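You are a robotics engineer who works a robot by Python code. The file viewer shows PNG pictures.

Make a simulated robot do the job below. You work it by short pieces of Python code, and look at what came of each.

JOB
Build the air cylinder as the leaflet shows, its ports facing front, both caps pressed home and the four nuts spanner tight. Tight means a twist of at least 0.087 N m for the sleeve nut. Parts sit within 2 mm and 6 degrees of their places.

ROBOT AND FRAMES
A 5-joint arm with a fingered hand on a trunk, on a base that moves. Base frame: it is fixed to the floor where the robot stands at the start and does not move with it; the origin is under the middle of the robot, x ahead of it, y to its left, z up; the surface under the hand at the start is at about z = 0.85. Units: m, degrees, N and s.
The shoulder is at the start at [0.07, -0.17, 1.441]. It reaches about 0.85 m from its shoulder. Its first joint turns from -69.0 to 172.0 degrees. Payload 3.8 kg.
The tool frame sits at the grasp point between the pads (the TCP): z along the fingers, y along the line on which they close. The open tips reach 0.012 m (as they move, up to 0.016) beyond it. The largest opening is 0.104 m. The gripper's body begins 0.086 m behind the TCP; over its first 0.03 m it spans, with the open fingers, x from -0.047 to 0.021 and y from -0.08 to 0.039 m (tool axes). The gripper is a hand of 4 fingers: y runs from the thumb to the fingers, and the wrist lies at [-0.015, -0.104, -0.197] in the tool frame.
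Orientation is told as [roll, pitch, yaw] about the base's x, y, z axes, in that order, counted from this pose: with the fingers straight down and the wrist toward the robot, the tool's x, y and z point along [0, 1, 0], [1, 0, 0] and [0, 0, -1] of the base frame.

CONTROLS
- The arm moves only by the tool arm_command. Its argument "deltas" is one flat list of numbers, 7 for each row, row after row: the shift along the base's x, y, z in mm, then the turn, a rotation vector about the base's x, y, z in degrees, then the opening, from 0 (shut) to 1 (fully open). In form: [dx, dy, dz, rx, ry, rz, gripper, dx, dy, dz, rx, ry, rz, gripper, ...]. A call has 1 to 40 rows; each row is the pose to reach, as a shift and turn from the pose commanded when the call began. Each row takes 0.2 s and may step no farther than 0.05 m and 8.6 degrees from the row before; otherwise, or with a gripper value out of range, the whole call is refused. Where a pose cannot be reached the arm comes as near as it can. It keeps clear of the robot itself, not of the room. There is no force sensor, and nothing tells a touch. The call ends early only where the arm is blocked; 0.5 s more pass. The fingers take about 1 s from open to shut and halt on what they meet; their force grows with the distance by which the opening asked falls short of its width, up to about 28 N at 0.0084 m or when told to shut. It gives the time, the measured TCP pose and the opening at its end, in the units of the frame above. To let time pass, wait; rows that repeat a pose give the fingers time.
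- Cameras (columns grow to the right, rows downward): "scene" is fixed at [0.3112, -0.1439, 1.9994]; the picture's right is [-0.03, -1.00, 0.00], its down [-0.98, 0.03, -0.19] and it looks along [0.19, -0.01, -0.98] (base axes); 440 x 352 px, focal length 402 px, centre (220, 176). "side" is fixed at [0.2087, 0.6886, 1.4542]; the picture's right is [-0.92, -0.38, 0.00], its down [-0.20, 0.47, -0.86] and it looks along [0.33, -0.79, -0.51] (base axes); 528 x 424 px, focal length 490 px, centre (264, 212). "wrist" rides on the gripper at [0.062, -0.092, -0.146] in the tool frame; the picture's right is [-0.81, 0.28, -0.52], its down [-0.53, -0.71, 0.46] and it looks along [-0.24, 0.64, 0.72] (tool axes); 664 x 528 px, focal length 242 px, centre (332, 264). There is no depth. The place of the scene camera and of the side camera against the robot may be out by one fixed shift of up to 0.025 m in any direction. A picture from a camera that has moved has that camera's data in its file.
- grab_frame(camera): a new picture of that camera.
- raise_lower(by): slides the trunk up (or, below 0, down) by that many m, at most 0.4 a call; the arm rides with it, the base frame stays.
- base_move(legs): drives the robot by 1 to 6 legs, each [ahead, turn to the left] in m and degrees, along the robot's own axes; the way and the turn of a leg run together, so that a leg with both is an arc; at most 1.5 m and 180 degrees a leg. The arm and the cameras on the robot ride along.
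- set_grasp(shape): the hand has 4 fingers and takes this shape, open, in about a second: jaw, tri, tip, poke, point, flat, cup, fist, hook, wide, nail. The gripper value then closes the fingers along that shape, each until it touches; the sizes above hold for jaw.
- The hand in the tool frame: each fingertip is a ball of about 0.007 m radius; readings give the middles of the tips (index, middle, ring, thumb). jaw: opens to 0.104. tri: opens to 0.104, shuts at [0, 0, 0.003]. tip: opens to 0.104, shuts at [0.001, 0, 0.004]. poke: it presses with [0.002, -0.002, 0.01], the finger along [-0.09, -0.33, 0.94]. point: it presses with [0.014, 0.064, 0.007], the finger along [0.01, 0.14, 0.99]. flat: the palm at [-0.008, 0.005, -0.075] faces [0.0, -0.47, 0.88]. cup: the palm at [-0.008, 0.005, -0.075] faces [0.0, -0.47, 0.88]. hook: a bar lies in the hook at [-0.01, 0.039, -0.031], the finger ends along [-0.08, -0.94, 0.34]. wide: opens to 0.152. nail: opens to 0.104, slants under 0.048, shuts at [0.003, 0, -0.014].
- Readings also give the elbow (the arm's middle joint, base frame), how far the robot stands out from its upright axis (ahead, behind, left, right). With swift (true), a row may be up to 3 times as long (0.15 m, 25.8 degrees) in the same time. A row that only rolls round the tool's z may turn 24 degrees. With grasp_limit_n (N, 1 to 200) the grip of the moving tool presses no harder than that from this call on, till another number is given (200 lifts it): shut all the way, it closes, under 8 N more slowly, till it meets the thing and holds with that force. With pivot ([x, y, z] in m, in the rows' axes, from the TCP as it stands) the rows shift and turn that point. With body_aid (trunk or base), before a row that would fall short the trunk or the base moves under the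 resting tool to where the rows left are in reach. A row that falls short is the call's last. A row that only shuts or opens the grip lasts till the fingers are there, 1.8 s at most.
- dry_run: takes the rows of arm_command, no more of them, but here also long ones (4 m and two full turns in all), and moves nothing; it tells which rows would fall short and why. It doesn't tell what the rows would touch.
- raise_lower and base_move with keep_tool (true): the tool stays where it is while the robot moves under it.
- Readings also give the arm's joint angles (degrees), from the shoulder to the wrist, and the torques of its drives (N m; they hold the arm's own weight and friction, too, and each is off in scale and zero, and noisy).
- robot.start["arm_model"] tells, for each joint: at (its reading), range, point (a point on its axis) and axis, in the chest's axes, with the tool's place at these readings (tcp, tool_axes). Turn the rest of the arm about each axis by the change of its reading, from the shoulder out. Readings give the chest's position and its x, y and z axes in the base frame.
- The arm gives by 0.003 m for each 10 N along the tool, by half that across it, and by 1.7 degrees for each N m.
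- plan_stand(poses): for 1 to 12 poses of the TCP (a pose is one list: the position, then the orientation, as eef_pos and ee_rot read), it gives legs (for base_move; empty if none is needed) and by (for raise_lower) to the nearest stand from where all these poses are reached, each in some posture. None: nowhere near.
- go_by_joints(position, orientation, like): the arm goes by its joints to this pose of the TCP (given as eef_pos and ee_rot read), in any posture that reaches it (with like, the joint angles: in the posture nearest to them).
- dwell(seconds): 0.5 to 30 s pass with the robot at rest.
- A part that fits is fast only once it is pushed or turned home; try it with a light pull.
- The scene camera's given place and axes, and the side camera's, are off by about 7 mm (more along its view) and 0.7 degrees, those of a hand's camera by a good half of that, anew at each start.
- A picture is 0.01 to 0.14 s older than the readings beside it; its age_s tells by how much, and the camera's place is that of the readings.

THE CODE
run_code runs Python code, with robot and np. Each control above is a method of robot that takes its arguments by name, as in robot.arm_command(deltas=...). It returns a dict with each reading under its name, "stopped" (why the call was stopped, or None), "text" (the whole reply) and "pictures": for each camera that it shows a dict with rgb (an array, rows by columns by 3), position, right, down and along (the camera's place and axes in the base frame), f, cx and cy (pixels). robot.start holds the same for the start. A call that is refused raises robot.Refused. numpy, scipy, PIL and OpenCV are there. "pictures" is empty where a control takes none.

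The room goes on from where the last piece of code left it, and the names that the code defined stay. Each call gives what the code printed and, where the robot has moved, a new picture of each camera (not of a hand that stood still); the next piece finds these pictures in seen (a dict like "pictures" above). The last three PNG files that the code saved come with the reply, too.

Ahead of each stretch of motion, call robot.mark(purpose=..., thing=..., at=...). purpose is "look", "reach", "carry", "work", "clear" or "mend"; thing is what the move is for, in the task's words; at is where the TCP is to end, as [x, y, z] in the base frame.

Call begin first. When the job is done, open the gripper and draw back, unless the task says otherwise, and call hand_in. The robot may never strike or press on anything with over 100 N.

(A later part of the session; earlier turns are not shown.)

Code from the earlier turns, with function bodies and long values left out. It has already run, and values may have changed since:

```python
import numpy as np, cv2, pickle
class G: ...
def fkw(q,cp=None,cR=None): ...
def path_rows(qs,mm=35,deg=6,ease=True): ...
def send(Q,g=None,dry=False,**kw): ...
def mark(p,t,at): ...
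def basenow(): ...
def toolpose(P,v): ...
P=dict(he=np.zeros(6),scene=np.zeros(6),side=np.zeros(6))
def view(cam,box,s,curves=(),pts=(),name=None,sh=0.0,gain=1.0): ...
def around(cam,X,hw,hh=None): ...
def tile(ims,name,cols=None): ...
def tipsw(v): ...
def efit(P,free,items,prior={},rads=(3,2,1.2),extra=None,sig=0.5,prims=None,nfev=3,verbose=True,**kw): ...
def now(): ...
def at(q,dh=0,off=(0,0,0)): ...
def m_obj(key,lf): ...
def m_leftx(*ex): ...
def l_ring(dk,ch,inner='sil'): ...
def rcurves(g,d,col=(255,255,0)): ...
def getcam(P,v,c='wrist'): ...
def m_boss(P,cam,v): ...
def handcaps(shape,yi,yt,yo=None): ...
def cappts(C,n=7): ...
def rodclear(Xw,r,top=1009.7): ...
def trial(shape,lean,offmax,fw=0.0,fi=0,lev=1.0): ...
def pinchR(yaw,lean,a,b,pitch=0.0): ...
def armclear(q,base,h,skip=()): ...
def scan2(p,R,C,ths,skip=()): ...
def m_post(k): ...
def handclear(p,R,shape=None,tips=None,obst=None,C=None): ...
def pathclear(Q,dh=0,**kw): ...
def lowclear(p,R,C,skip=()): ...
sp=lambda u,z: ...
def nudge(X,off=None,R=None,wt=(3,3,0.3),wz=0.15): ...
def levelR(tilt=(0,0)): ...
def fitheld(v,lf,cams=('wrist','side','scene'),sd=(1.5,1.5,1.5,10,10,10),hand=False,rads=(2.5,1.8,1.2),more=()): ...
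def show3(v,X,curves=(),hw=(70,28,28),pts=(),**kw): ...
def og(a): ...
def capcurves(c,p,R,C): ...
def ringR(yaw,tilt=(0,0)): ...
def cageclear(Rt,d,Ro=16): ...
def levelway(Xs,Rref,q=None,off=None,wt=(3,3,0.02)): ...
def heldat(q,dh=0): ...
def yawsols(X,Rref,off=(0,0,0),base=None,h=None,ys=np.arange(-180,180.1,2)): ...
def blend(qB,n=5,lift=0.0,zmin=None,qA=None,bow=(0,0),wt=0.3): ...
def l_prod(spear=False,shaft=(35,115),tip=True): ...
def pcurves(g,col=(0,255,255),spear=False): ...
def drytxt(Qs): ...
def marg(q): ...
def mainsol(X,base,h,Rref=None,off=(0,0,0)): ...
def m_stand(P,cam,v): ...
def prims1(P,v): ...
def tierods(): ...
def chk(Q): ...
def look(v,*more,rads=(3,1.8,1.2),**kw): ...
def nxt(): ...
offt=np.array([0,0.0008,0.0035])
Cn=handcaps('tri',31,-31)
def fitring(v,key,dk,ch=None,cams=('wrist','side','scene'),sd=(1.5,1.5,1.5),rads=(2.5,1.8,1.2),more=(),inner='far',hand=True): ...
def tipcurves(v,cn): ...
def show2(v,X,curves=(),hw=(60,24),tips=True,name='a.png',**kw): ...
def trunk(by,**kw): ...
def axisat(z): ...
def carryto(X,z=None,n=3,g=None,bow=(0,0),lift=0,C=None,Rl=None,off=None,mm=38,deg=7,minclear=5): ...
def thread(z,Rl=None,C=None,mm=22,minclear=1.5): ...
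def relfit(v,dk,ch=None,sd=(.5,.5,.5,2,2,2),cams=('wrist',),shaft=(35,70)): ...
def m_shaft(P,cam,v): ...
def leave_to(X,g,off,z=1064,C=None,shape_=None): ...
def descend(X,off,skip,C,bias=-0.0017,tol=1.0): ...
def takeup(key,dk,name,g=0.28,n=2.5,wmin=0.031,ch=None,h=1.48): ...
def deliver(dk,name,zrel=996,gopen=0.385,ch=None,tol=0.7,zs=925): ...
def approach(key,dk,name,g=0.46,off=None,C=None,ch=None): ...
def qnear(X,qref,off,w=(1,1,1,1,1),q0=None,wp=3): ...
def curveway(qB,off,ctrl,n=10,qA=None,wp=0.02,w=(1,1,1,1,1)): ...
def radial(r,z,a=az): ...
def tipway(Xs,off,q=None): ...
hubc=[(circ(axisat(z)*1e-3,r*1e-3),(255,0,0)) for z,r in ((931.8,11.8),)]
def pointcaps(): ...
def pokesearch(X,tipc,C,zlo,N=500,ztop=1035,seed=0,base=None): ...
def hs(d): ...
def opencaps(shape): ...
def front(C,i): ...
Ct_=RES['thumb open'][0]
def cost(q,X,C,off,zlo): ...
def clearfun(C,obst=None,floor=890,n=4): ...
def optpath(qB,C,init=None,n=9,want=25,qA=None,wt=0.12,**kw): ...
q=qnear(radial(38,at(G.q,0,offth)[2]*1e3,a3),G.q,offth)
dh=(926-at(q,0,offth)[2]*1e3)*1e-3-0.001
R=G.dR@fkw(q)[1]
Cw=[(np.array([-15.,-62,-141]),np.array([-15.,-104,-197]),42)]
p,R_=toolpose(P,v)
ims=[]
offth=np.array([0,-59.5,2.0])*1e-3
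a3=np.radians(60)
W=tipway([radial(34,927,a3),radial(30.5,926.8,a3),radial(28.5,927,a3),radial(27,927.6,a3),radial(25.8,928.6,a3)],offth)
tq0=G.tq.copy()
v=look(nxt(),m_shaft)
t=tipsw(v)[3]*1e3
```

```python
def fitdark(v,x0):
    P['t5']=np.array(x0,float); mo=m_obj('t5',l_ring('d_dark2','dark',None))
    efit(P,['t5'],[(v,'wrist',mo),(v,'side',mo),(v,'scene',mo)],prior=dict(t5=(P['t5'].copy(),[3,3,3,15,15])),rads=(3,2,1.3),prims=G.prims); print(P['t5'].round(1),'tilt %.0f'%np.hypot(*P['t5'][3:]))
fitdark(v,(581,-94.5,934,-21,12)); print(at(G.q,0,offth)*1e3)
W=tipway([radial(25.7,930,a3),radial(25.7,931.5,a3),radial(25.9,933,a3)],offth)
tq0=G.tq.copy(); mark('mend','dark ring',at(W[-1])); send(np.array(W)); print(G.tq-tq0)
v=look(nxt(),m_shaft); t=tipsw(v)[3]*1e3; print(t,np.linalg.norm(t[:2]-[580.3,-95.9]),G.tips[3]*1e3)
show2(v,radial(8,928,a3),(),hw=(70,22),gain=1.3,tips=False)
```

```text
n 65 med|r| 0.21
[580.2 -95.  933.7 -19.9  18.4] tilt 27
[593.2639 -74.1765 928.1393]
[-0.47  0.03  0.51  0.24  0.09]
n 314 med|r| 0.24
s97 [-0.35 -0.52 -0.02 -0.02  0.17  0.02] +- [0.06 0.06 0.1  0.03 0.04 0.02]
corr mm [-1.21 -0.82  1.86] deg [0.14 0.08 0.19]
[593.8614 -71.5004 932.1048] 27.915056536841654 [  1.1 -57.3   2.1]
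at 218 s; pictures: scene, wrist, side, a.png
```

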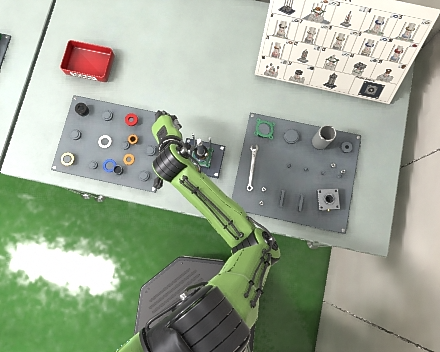

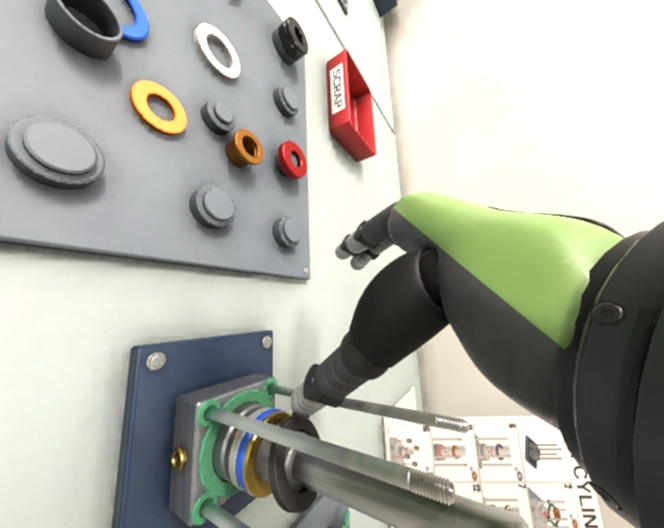

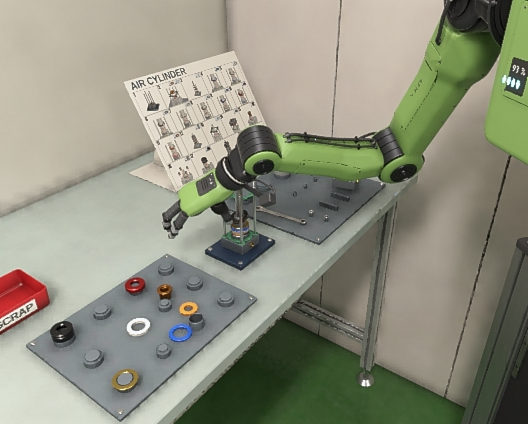

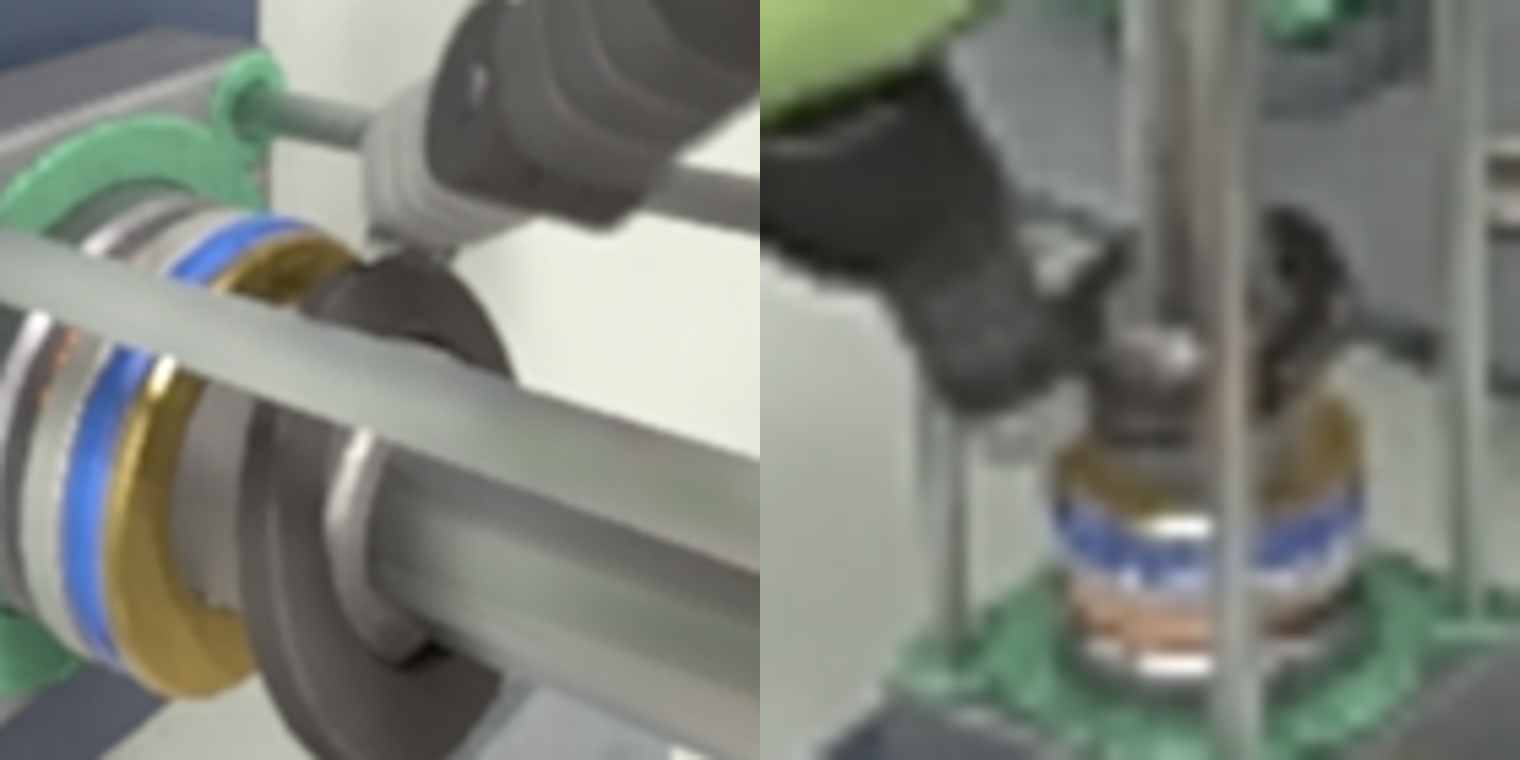

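```python
for x0 in ((580.3,-95,933,-15,15),(580.3,-95,932,-10,20),(580.3,-95,933,-20,10)): fitdark(v,x0)
show3(v,radial(8,930,a3),rcurves(P['t5'],P['d_dark2'],(0,255,255))+hubc,hw=(60,16,14),gain=1.4)
ims=[]
for vv in ('s95','s96','s97'):
    c=getcam(P,vv); ims.append(view(c,around(c,radial(19,928,a3)*1e-3,28),10.5,gain=1.7,sh=0.5))
tile(ims,'b.png')
```

```text
n 64 med|r| 0.14
[580.1 -95.2 932.9 -16.2   9.3] tilt 19
n 63 med|r| 0.14
[580.1 -95.1 933.  -16.2   9.3] tilt 19
n 63 med|r| 0.14
[580.1 -95.2 933.  -16.2   9.3] tilt 19
at 218 s; pictures: a.png, b.png
```

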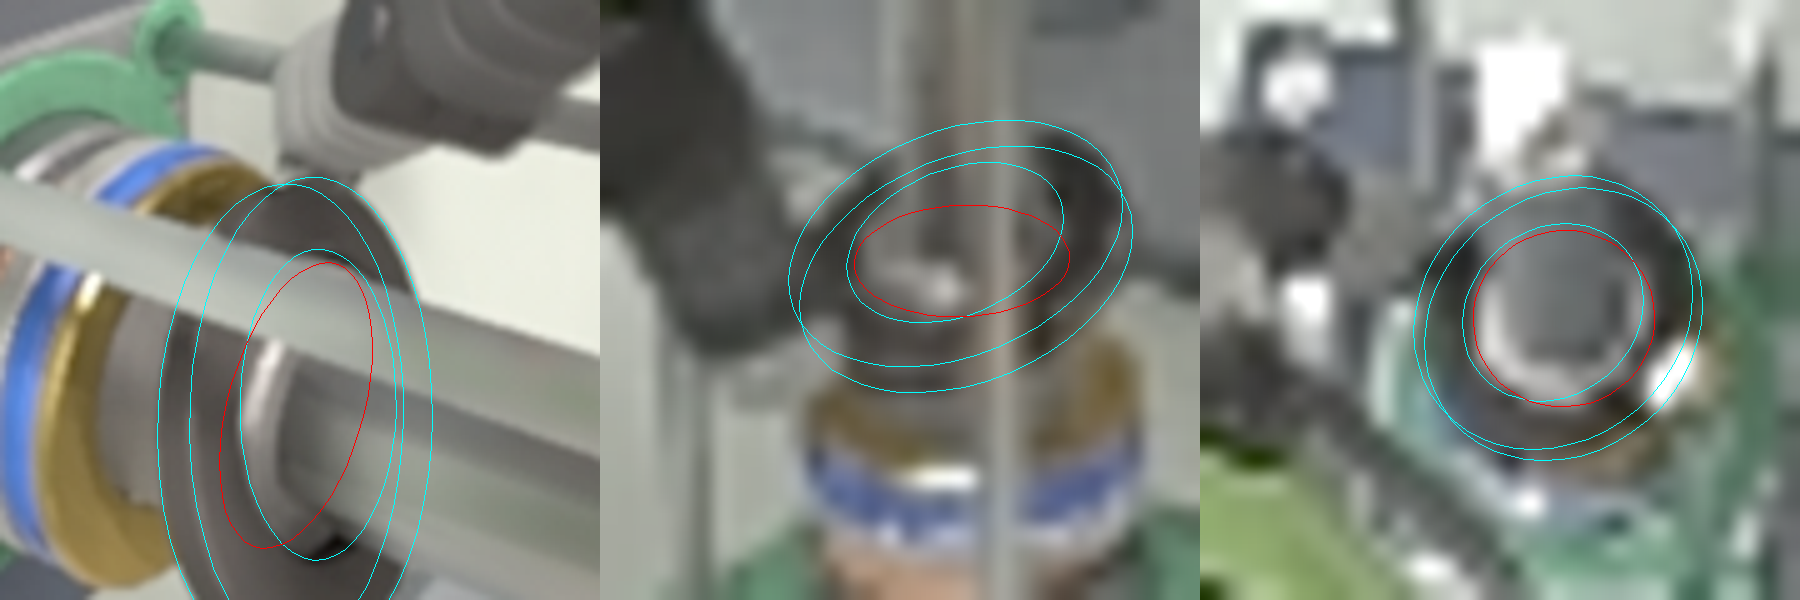

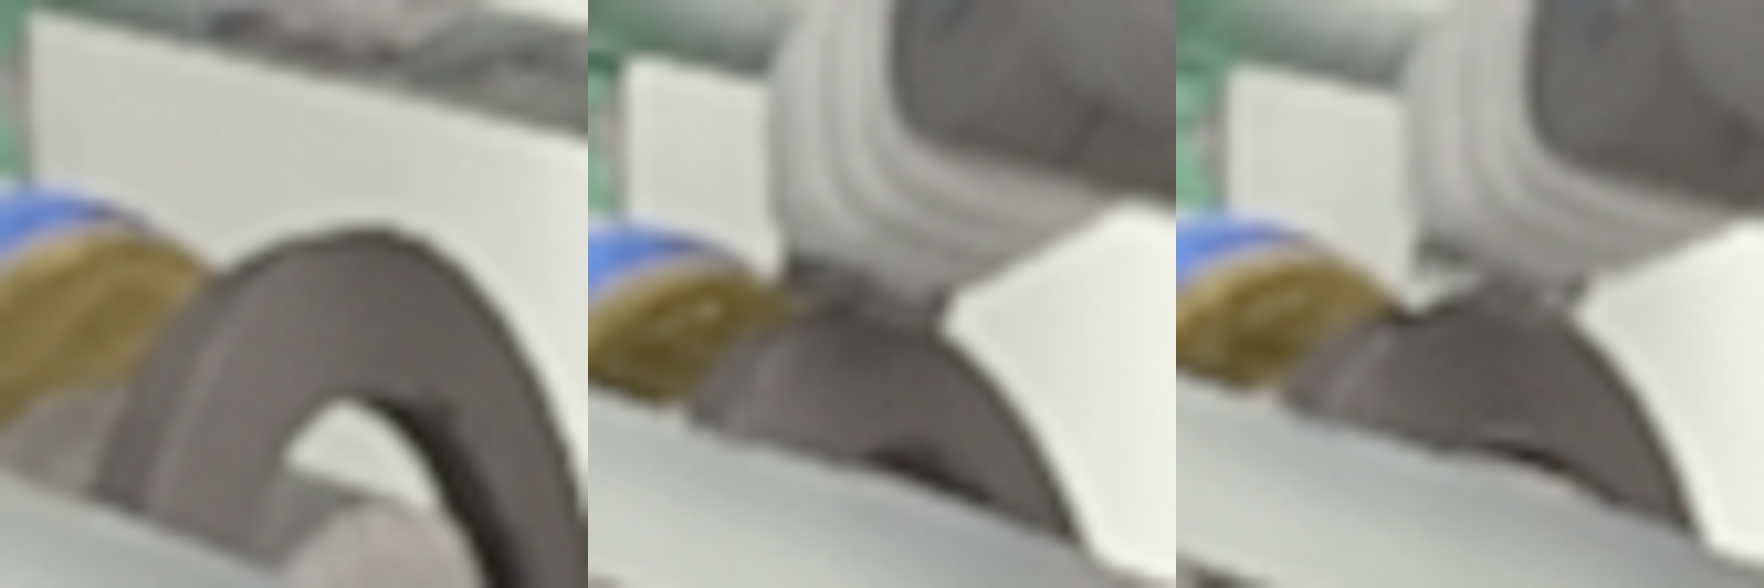

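```python
print(at(G.q,0,offth)*1e3)
W=tipway([radial(25.5,934.0,a3),radial(25.5,935.5,a3)],offth)
tq0=G.tq.copy(); mark('mend','dark ring',at(W[-1])); send(np.array(W)); print(G.tq-tq0)
v=look(nxt(),m_shaft); t=tipsw(v)[3]*1e3; print(t,np.linalg.norm(t[:2]-[580.3,-95.9]),G.tips[3]*1e3)
fitdark(v,(580.2,-95.6,932,-8,5))
show2(v,radial(8,928,a3),(),hw=(70,22),gain=1.3,tips=False)
```

```text
[592.7734 -73.6032 932.7788]
[ 1.16 -0.35  0.28  0.05 -0.04]
n 314 med|r| 0.24
s98 [ 0.66 -0.54  0.73  0.01  0.1   0.03] +- [0.06 0.06 0.09 0.03 0.04 0.02]
corr mm [-1.   -0.88  1.12] deg [ 0.14  0.25 -0.02]
[592.9308 -73.9216 935.4872] 25.34933569820647 [ -0.3 -59.8   1.5]
n 61 med|r| 0.16
[579.8 -94.9 933.2 -16.3   8.8] tilt 19
at 219 s; pictures: scene, wrist, side, a.png
```

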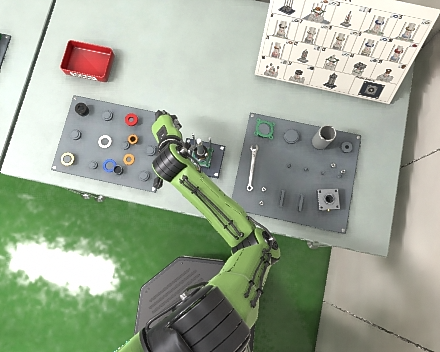

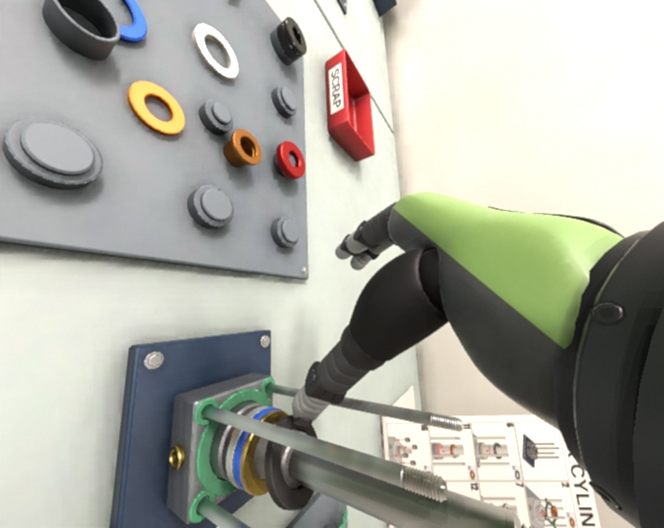

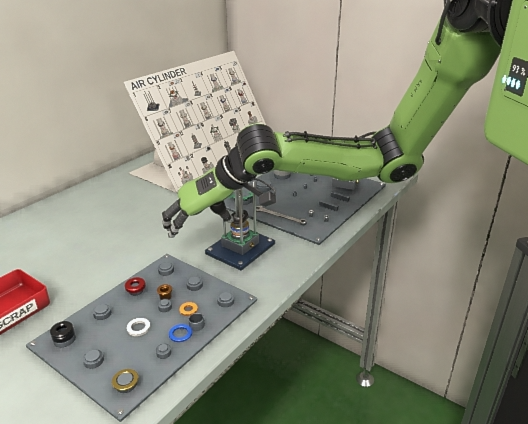

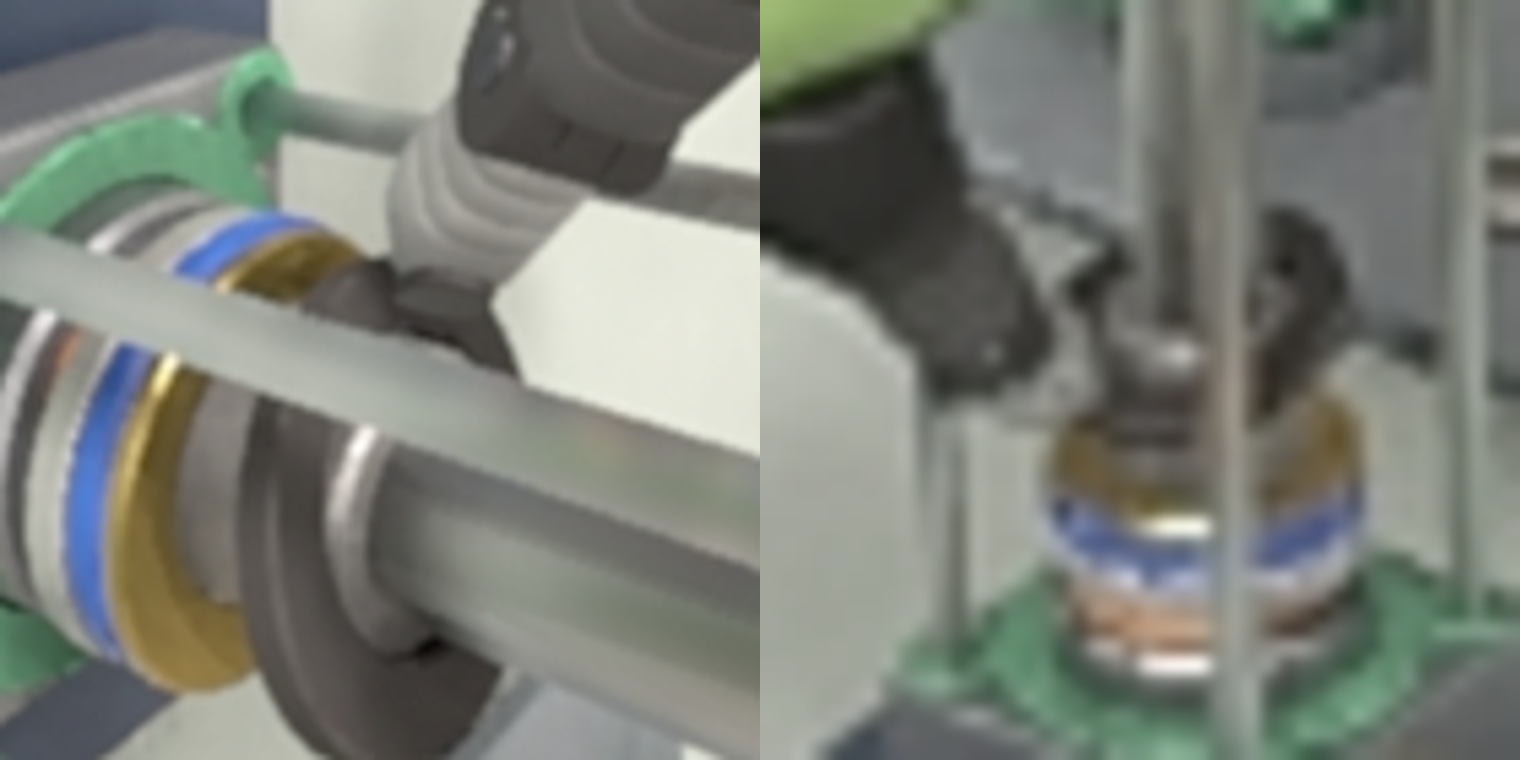

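```python
a3=np.radians(62)
W=tipway([radial(30.5,935,a3),radial(31,928,a3),radial(30,921.5,a3),radial(26,921,a3)],offth)
mark('mend','dark ring',at(W[-1])); send(np.array(W))
v=look(nxt(),m_shaft); t=tipsw(v)[3]*1e3; print(t,np.linalg.norm(t[:2]-[580.3,-95.9]),G.tips[3]*1e3)
fitdark(v,(580.0,-95.0,933,-16,9))
show2(v,radial(14,924,a3),(),hw=(45,20),gain=1.4,tips=False)
```

```text
n 295 med|r| 0.21
s99 [ 0.57 -1.46  0.2  -0.02  0.17  0.09] +- [0.06 0.06 0.12 0.03 0.04 0.02]
corr mm [-1.15 -0.32  1.45] deg [0.16 0.26 0.05]
[593.3543 -72.1419 921.4766] 27.108388132082787 [ -0.4 -58.6   2. ]
n 65 med|r| 0.16
[579.8 -94.8 933.2 -15.5   9. ] tilt 18
at 220 s; pictures: scene, wrist, side, a.png
```

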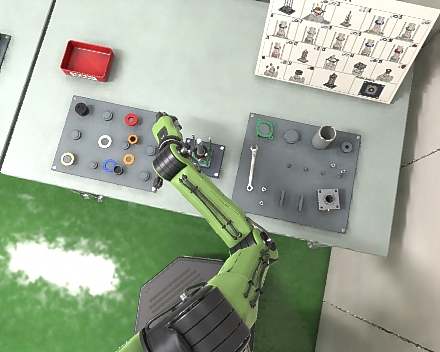

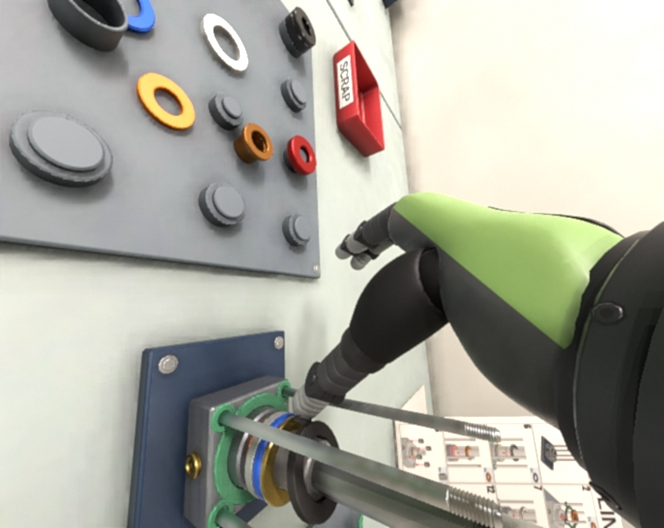

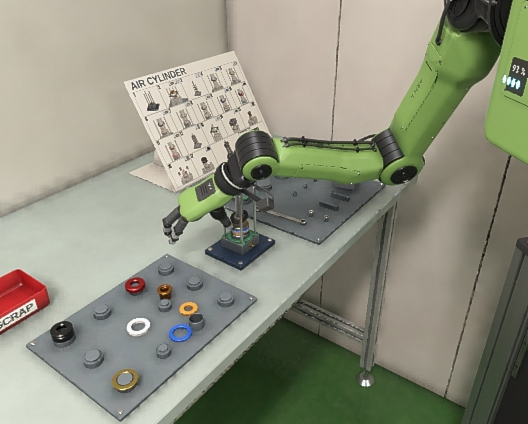

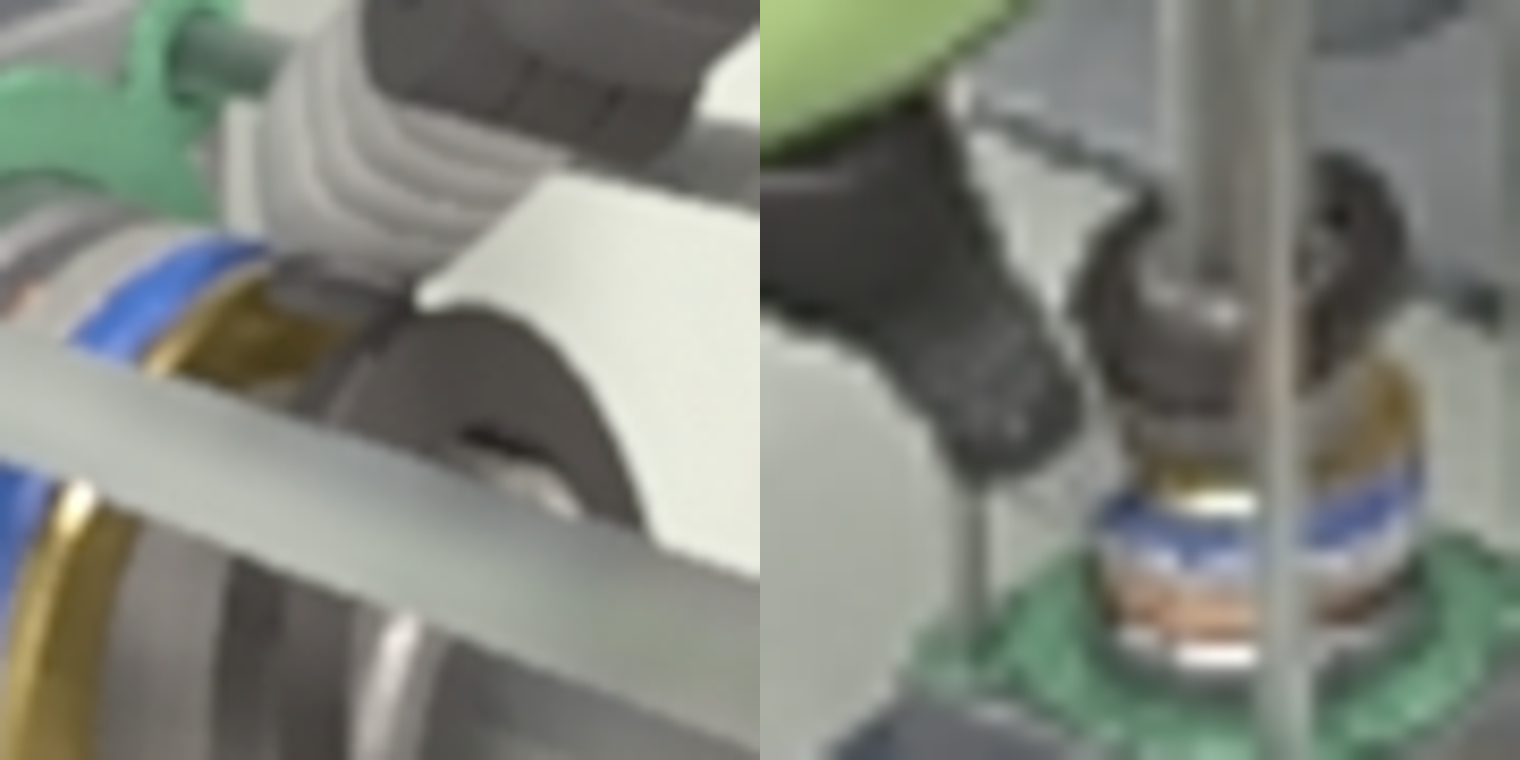

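```python
W=tipway([radial(25.2,922,a3),radial(25.0,923.5,a3),radial(25.0,925,a3),radial(25.0,926.5,a3)],offth)
tq0=G.tq.copy(); mark('mend','dark ring',at(W[-1])); send(np.array(W)); print(G.tq-tq0)
v=look(nxt(),m_shaft); t=tipsw(v)[3]*1e3; print(t,np.linalg.norm(t[:2]-[580.3,-95.9]),G.tips[3]*1e3)
fitdark(v,(580.2,-95.6,931,-6,4))
show2(v,radial(10,926,a3),(),hw=(60,20),gain=1.4,tips=False)
```

```text
[-1.82  0.52 -0.01 -0.04  0.  ]
n 301 med|r| 0.20
s100 [ 0.54 -1.17 -0.27  0.01  0.02 -0.1 ] +- [0.06 0.06 0.1  0.03 0.04 0.02]
corr mm [-1.17 -0.97  1.82] deg [ 0.28  0.1  -0.14]
[591.2417 -74.2729 927.3404] 24.237411656877537 [  0.1 -60.    1.2]
n 59 med|r| 0.19
[578.8 -97.6 928.7   8.5 -11.4] tilt 14
at 222 s; pictures: scene, wrist, side, a.png
```

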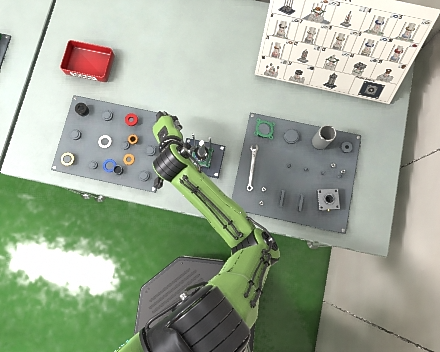

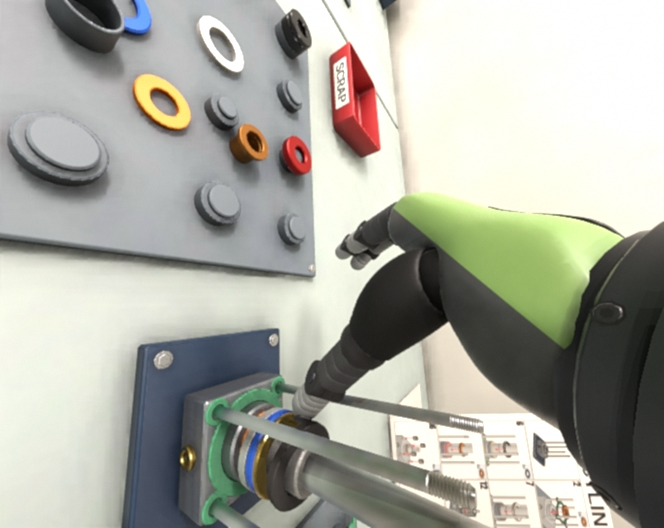

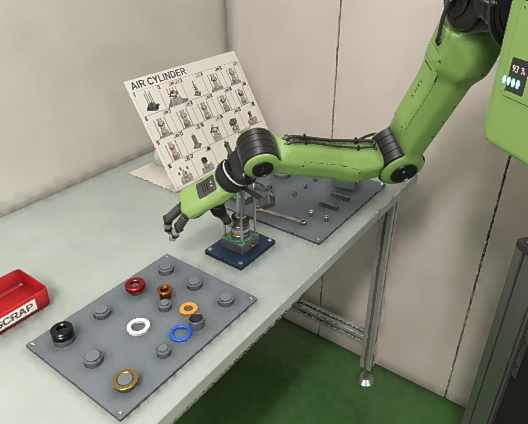

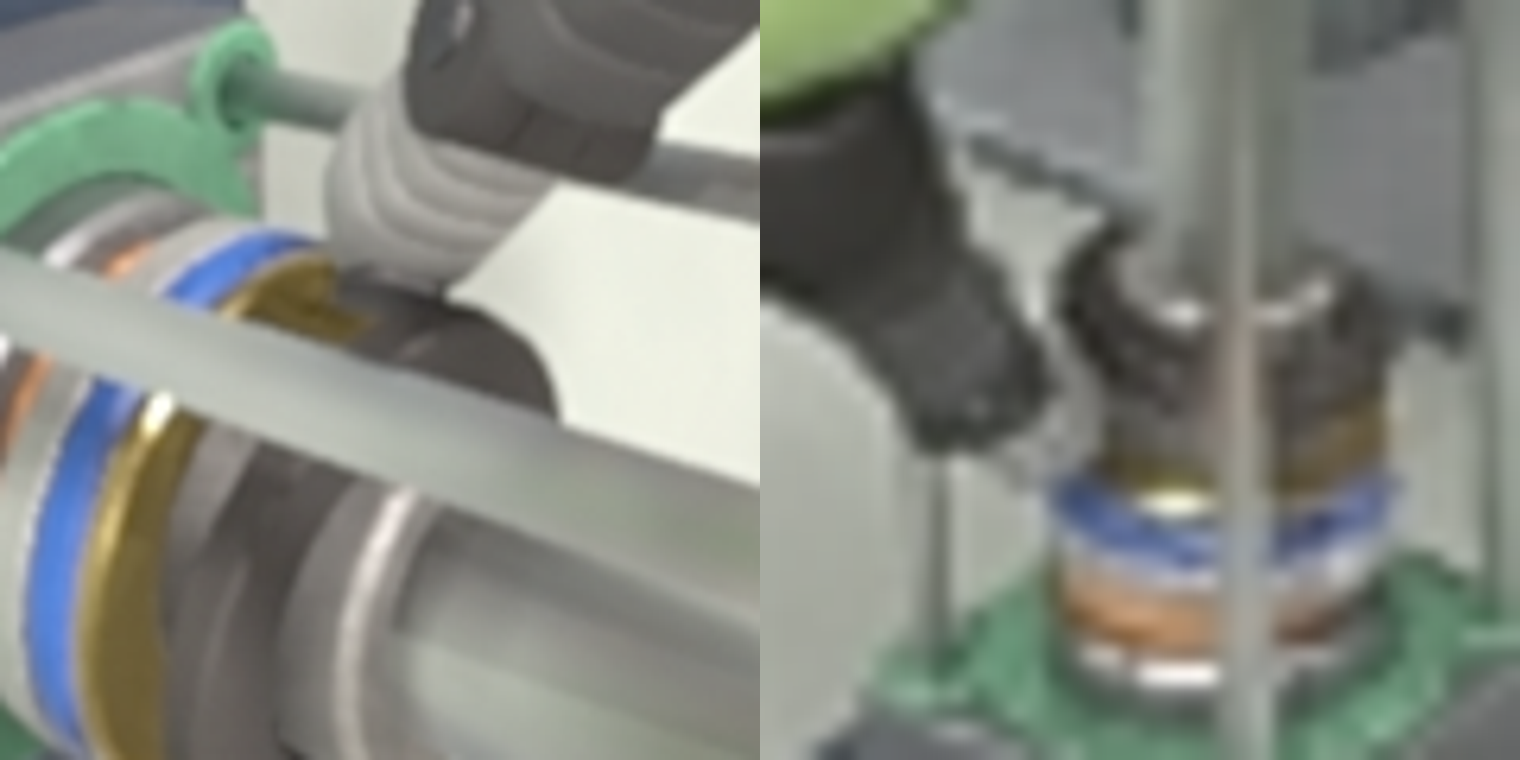

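```python
W=tipway([radial(25.8,925.8,a3),radial(26.8,925,a3),radial(28.5,924.5,a3),radial(32,925,a3),radial(38,927,a3)],offth)
mark('clear','dark ring',at(W[-1])); send(np.array(W))
v=look(nxt()); fitdark(v,(580.2,-95.8,917.5,0,0))
P['t6']=P['prod'].copy(); mo=m_obj('t6',l_prod()); efit(P,['t6'],[(v,'wrist',mo),(v,'side',mo),(v,'scene',mo)],prior=dict(t6=(P['t6'].copy(),[1,1,1,3,3])),prims=G.prims); print(P['t6'])
show2(v,radial(0,920,a3),(),hw=(60,20),gain=1.4,tips=False)
```

```text
n 293 med|r| 0.21
s101 [ 1.09 -1.54  0.7  -0.01  0.   -0.02] +- [0.06 0.06 0.13 0.04 0.04 0.02]
corr mm [-0.57 -1.73  2.03] deg [-0.04  0.22 -0.17]
n 58 med|r| 0.17
[579.9 -96.4 917.4   1.9  -0. ] tilt 2
n 86 med|r| 0.32
[579.5219 -95.5249 909.1226   0.1672   0.0357]
at 223 s; pictures: scene, wrist, side, a.png
```

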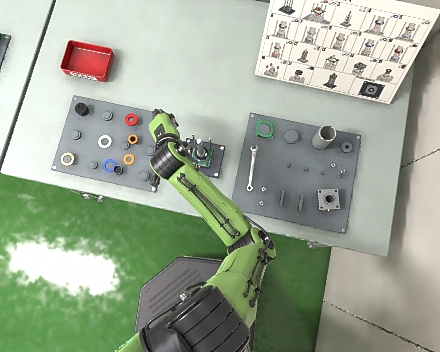

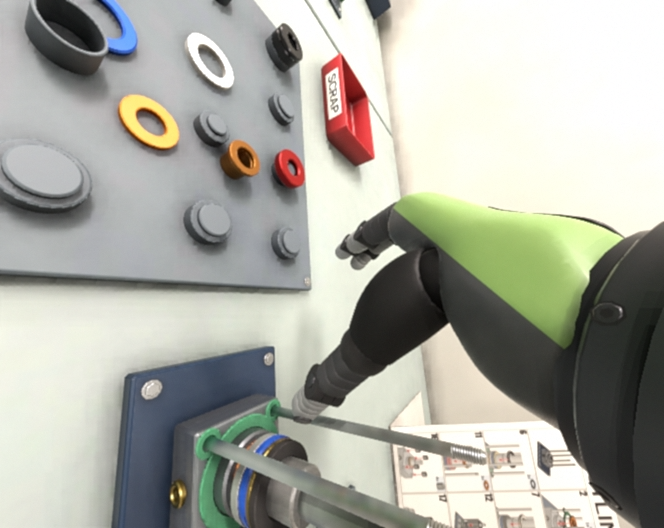

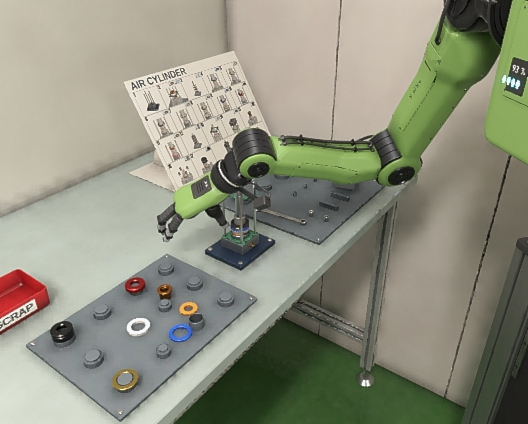

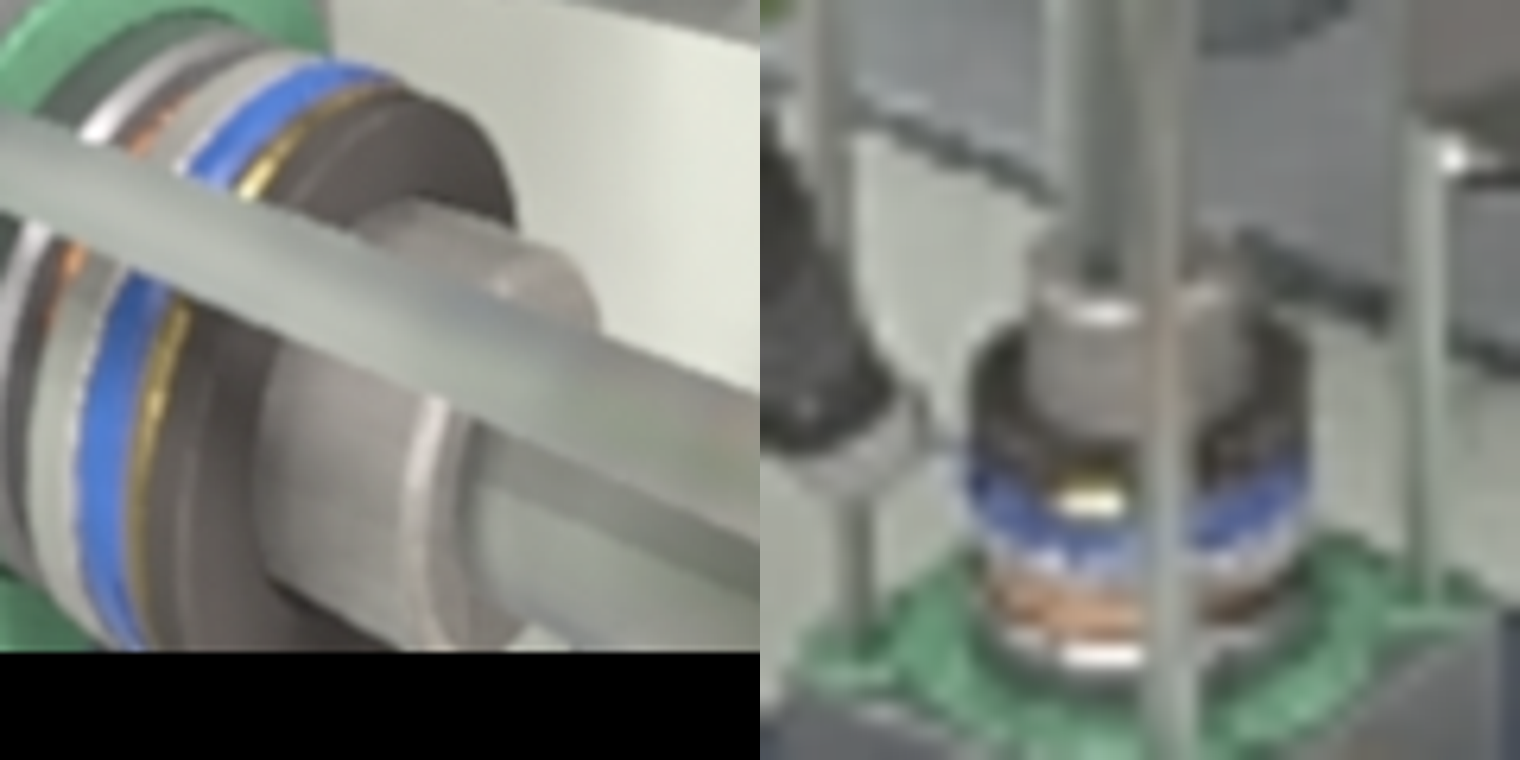

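```python
P['d_white2']=np.array([19.2,12.4,6.0]); P['c_white']=np.r_[638.7,192.1,861.9]
zz=866.7+(G.hc-1.287)*1e3
yw,qW=mainsol((638.7,192.1,zz),basenow(),G.hc,off=offt); print(zz,yw,qW)
Q=path_rows(optpath(qW,Ct_,n=6,want=30),mm=40,deg=7)
hc_,ac_=pathclear(Q,C=Ct_); print(min(armclear(q,basenow(),G.hc,skip=('cage',)) for q in Q),[ (at(q)*1e3).round().tolist() for q in Q])
if hc_>6 and chk(Q):
    mark('reach','white ring',[0.6387,0.1921,0.87]); send(Q,0.46); G.skip=('white',); v=look(nxt())
    fitring(v,'c_white','d_white2',cams=('wrist','side'))
    P['t3']=P['c_white'].copy(); P['td']=P['d_white2'].copy(); mo=m_obj('t3',l_ring('td',None,'sil'))
    sd=efit(P,['t3','td'],[(k,'wrist',mo) for k in (v,'s74','s81','s66','s95','s99')]+[(k,'side',mo) for k in ('s101','s64')],prior=dict(t3=(P['t3'].copy(),[1,1,2]),td=(P['td'].copy(),[1,1,2])),rads=(2.5,1.5,1.2)); print(P['t3'],P['td'])
    ims=[]
    for k in (v,'s74','s99'):
        c=getcam(P,k); ims.append(view(c,around(c,P['t3']*1e-3,48),6,curves=rcurves(P['t3'],P['td'],(255,0,0))))
    tile(ims,'a.png')
```

```text
944.3545571899958 31.13790618046468 [ 24.2684   3.53    87.371  -74.8041   5.355 ]
hand (23.5, 0, 0) low 916.5 arm (11, 'wrist', 'cage')
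(140, 'upper', 'table') [[645.0, -9.0, 930.0], [646.0, 24.0, 933.0], [646.0, 63.0, 936.0], [644.0, 102.0, 940.0], [642.0, 141.0, 944.0], [639.0, 174.0, 948.0], [637.0, 190.0, 950.0]]
n 219 med|r| 0.24
s102 [ 0.42 -0.62  1.22 -0.07 -0.07 -0.01] +- [0.11 0.12 0.1  0.04 0.06 0.03]
corr mm [ 0.04 -0.98  1.38] deg [-0.01  0.05 -0.21]
n 81 med|r| 0.25
c_white [638.92 192.18 862.15] +- [0.2  0.12 0.32]
n 378 med|r| 0.22
[638.7913 192.1062 861.8138] [19.2615 12.2502  5.3335]
at 225 s; pictures: scene, wrist, side, a.png
```

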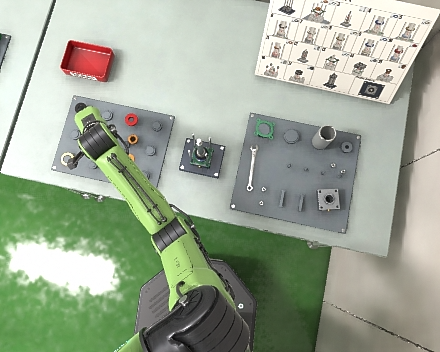

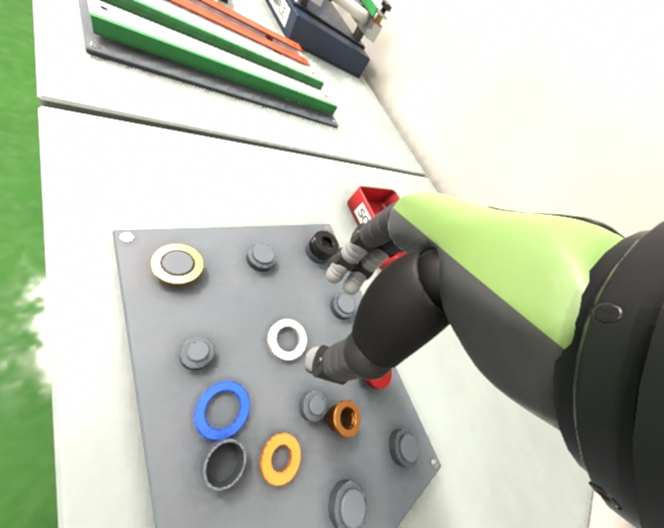

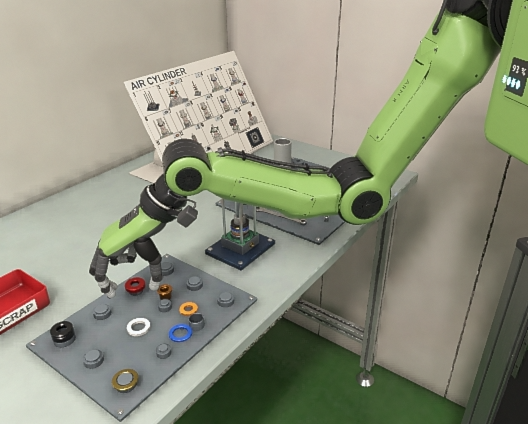

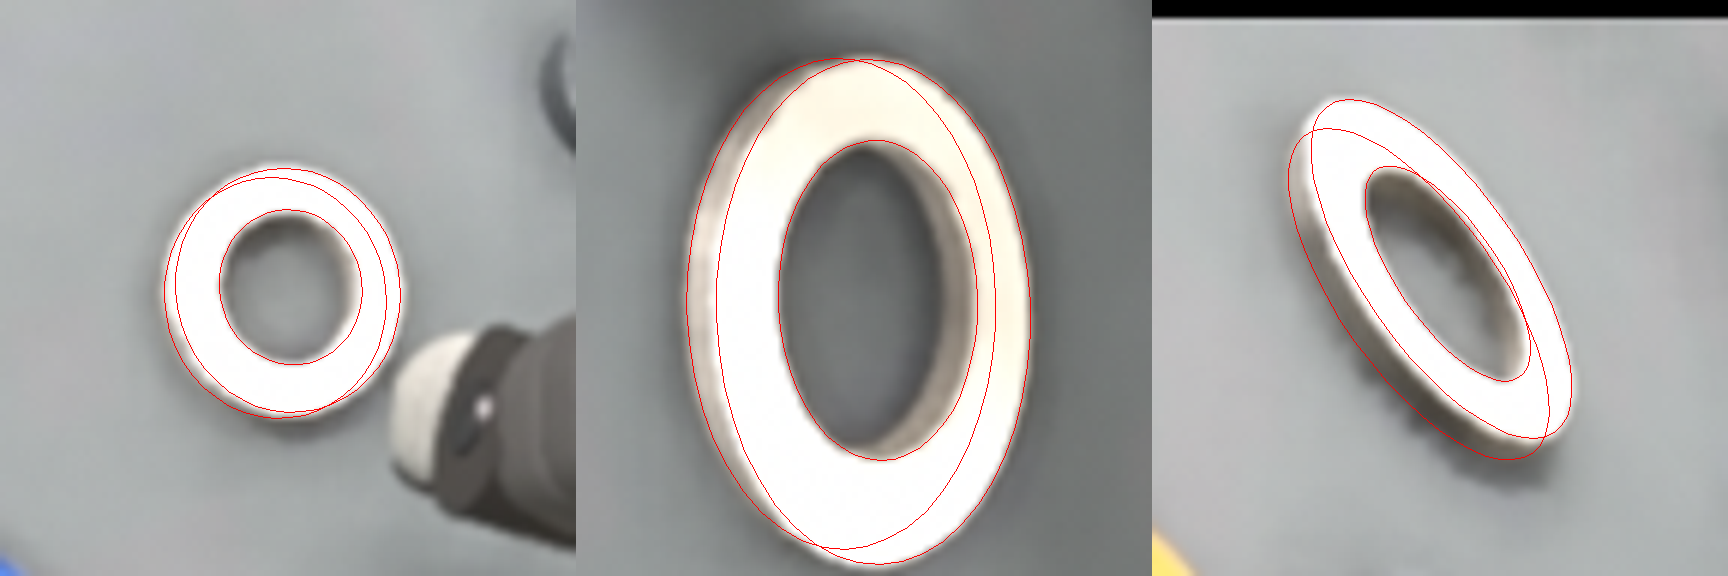

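```python
P['c_white']=np.r_[638.8,192.1,861.8]; P['d_white2']=np.array([19.25,12.3,5.7])
G.minlow=-1.5
if descend(np.r_[638.8,192.1,866.3],offt,('white',),Cn,bias=-0.0003):
    v=look(nxt()); fitring(v,'c_white','d_white2',cams=('wrist','side')); print((now()[0]+now()[1]@offt)*1e3, tipsw(v)[:,2]*1e3,G.tips*1e3)
    show2(v,P['c_white'],rcurves(P['c_white'],P['d_white2'],(255,0,0)))
```

```text
nudge: turn [0.   0.   0.15] dz 0.0 miss [-0. -0.]
[(-0.5, 'ltray', 3), (7.0, 'table', 3)] (90, 'upper', 'table') ((161.4, 1, 16), 859.0)
n 227 med|r| 0.22
s103 [ 0.26 -1.65  0.31  0.07 -0.01 -0.14] +- [0.03 0.05 0.06 0.03 0.04 0.02]
corr mm [-0.64 -1.99  2.95] deg [ 0.16  0.11 -0.29]
n 76 med|r| 0.11
c_white [638.63 191.98 861.8 ] +- [0.21 0.1  0.27]
[638.1092 191.122  867.5734] [867.3203 866.6696 925.789  868.0509] [[  7.5  30.7   3.8]
 [ -8.3  31.2   4.4]
 [-24.2  -6.9 -54.8]
 [  0.8 -32.3   3. ]]
at 228 s; pictures: scene, wrist, side, a.png
```

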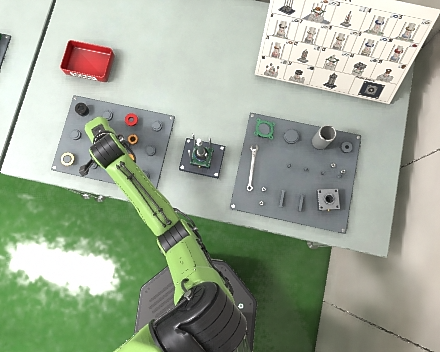

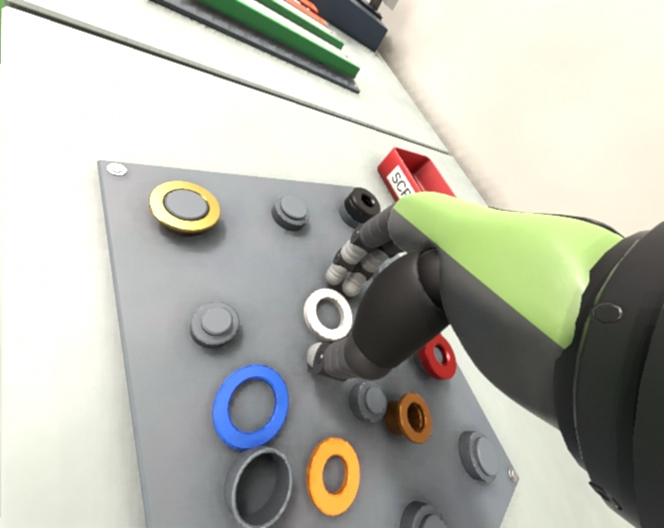

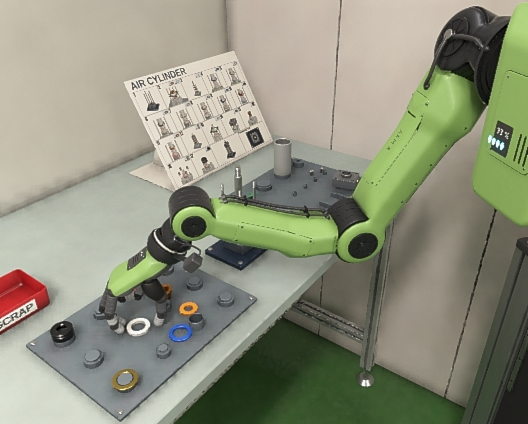

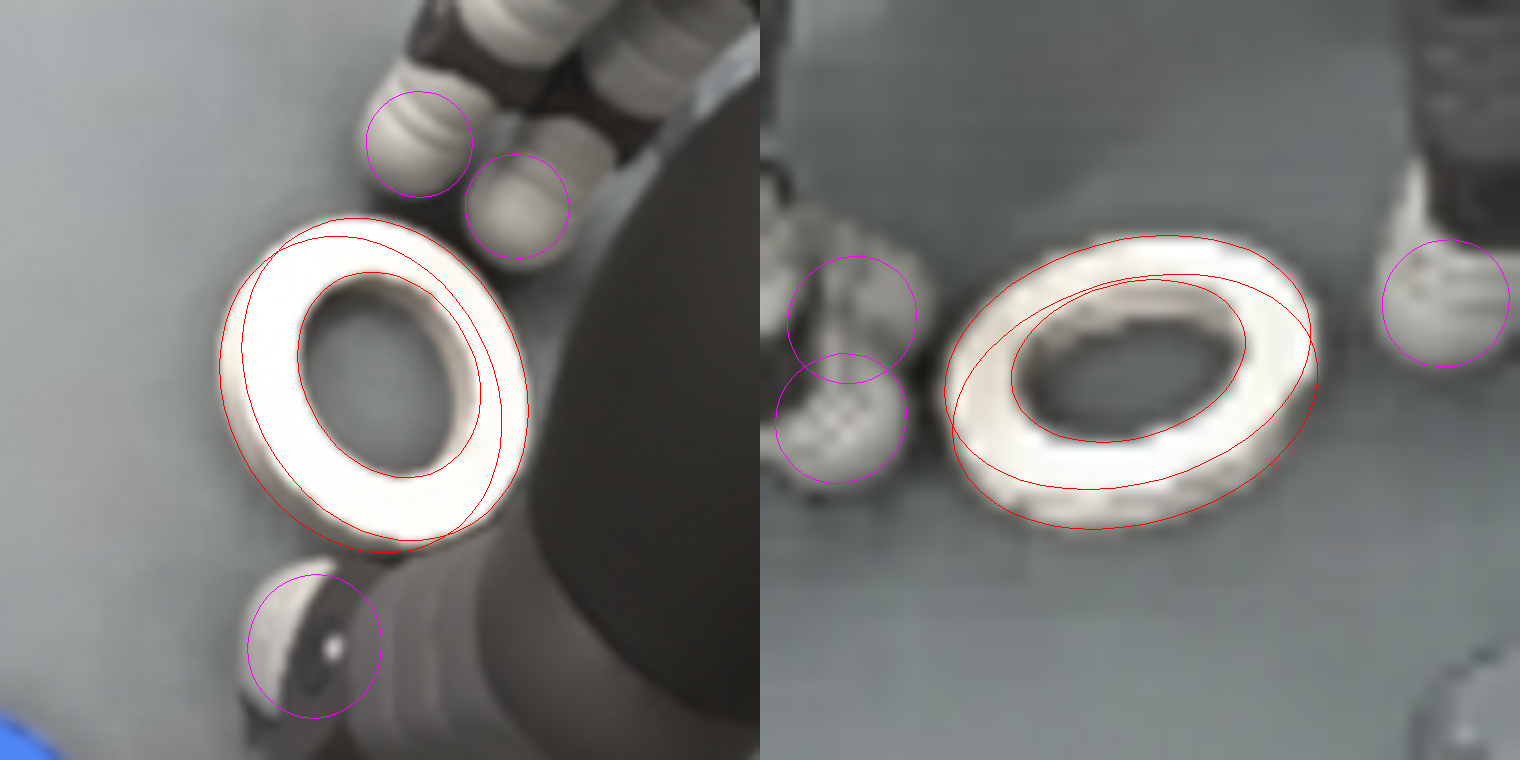

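```python
print([(round(l['t'],1),l['tq'].round(2).tolist()) for l in G.log[-3:]])
ok=takeup('white','d_white2','white ring',g=0.27,n=2.0,wmin=0.029); print(ok)
```

```text
[(225.2, [18.05, 0.4, 8.52, 0.64, 0.06]), (226.2, [19.29, 1.04, 8.31, 0.58, 0.04]), (227.7, [18.32, 0.91, 7.72, 0.65, 0.02])]
[  9.6  21.3   4.2  -9.   21.6   2.6  -0.1 -25.7   1.4] 0.0327
n 228 med|r| 0.25
s104 [ 0.21 -1.5  -0.02  0.04 -0.   -0.02] +- [0.03 0.05 0.06 0.03 0.04 0.02]
corr mm [-0.42 -2.06  2.32] deg [ 0.13  0.11 -0.28]
n 74 med|r| 0.50
t5 [637.29 190.39 861.85  -1.21   5.76] +- [0.27 0.14 0.35 0.87 0.7 ]
[  8.4  21.2   4.2  -8.5  20.3   4.5   0.3 -21.5   2.8] 0.0294
n 275 med|r| 0.20
s105 [ 0.49 -0.23 -0.81 -0.05 -0.02 -0.04] +- [0.26 0.25 0.15 0.06 0.07 0.03]
corr mm [ 0.28 -1.92  0.12] deg [ 0.02  0.13 -0.34]
n 32 med|r| 0.42
ih [-0.66 -1.03  8.74  5.01 -0.47 -0.4 ] +- [0.37 0.35 0.6  0.77 1.46 4.95] pose [ 637.8  189.7 1054.6    0.2   -4.3    9.8]
True
at 232 s; pictures: scene, wrist, side, b.png, a.png
```

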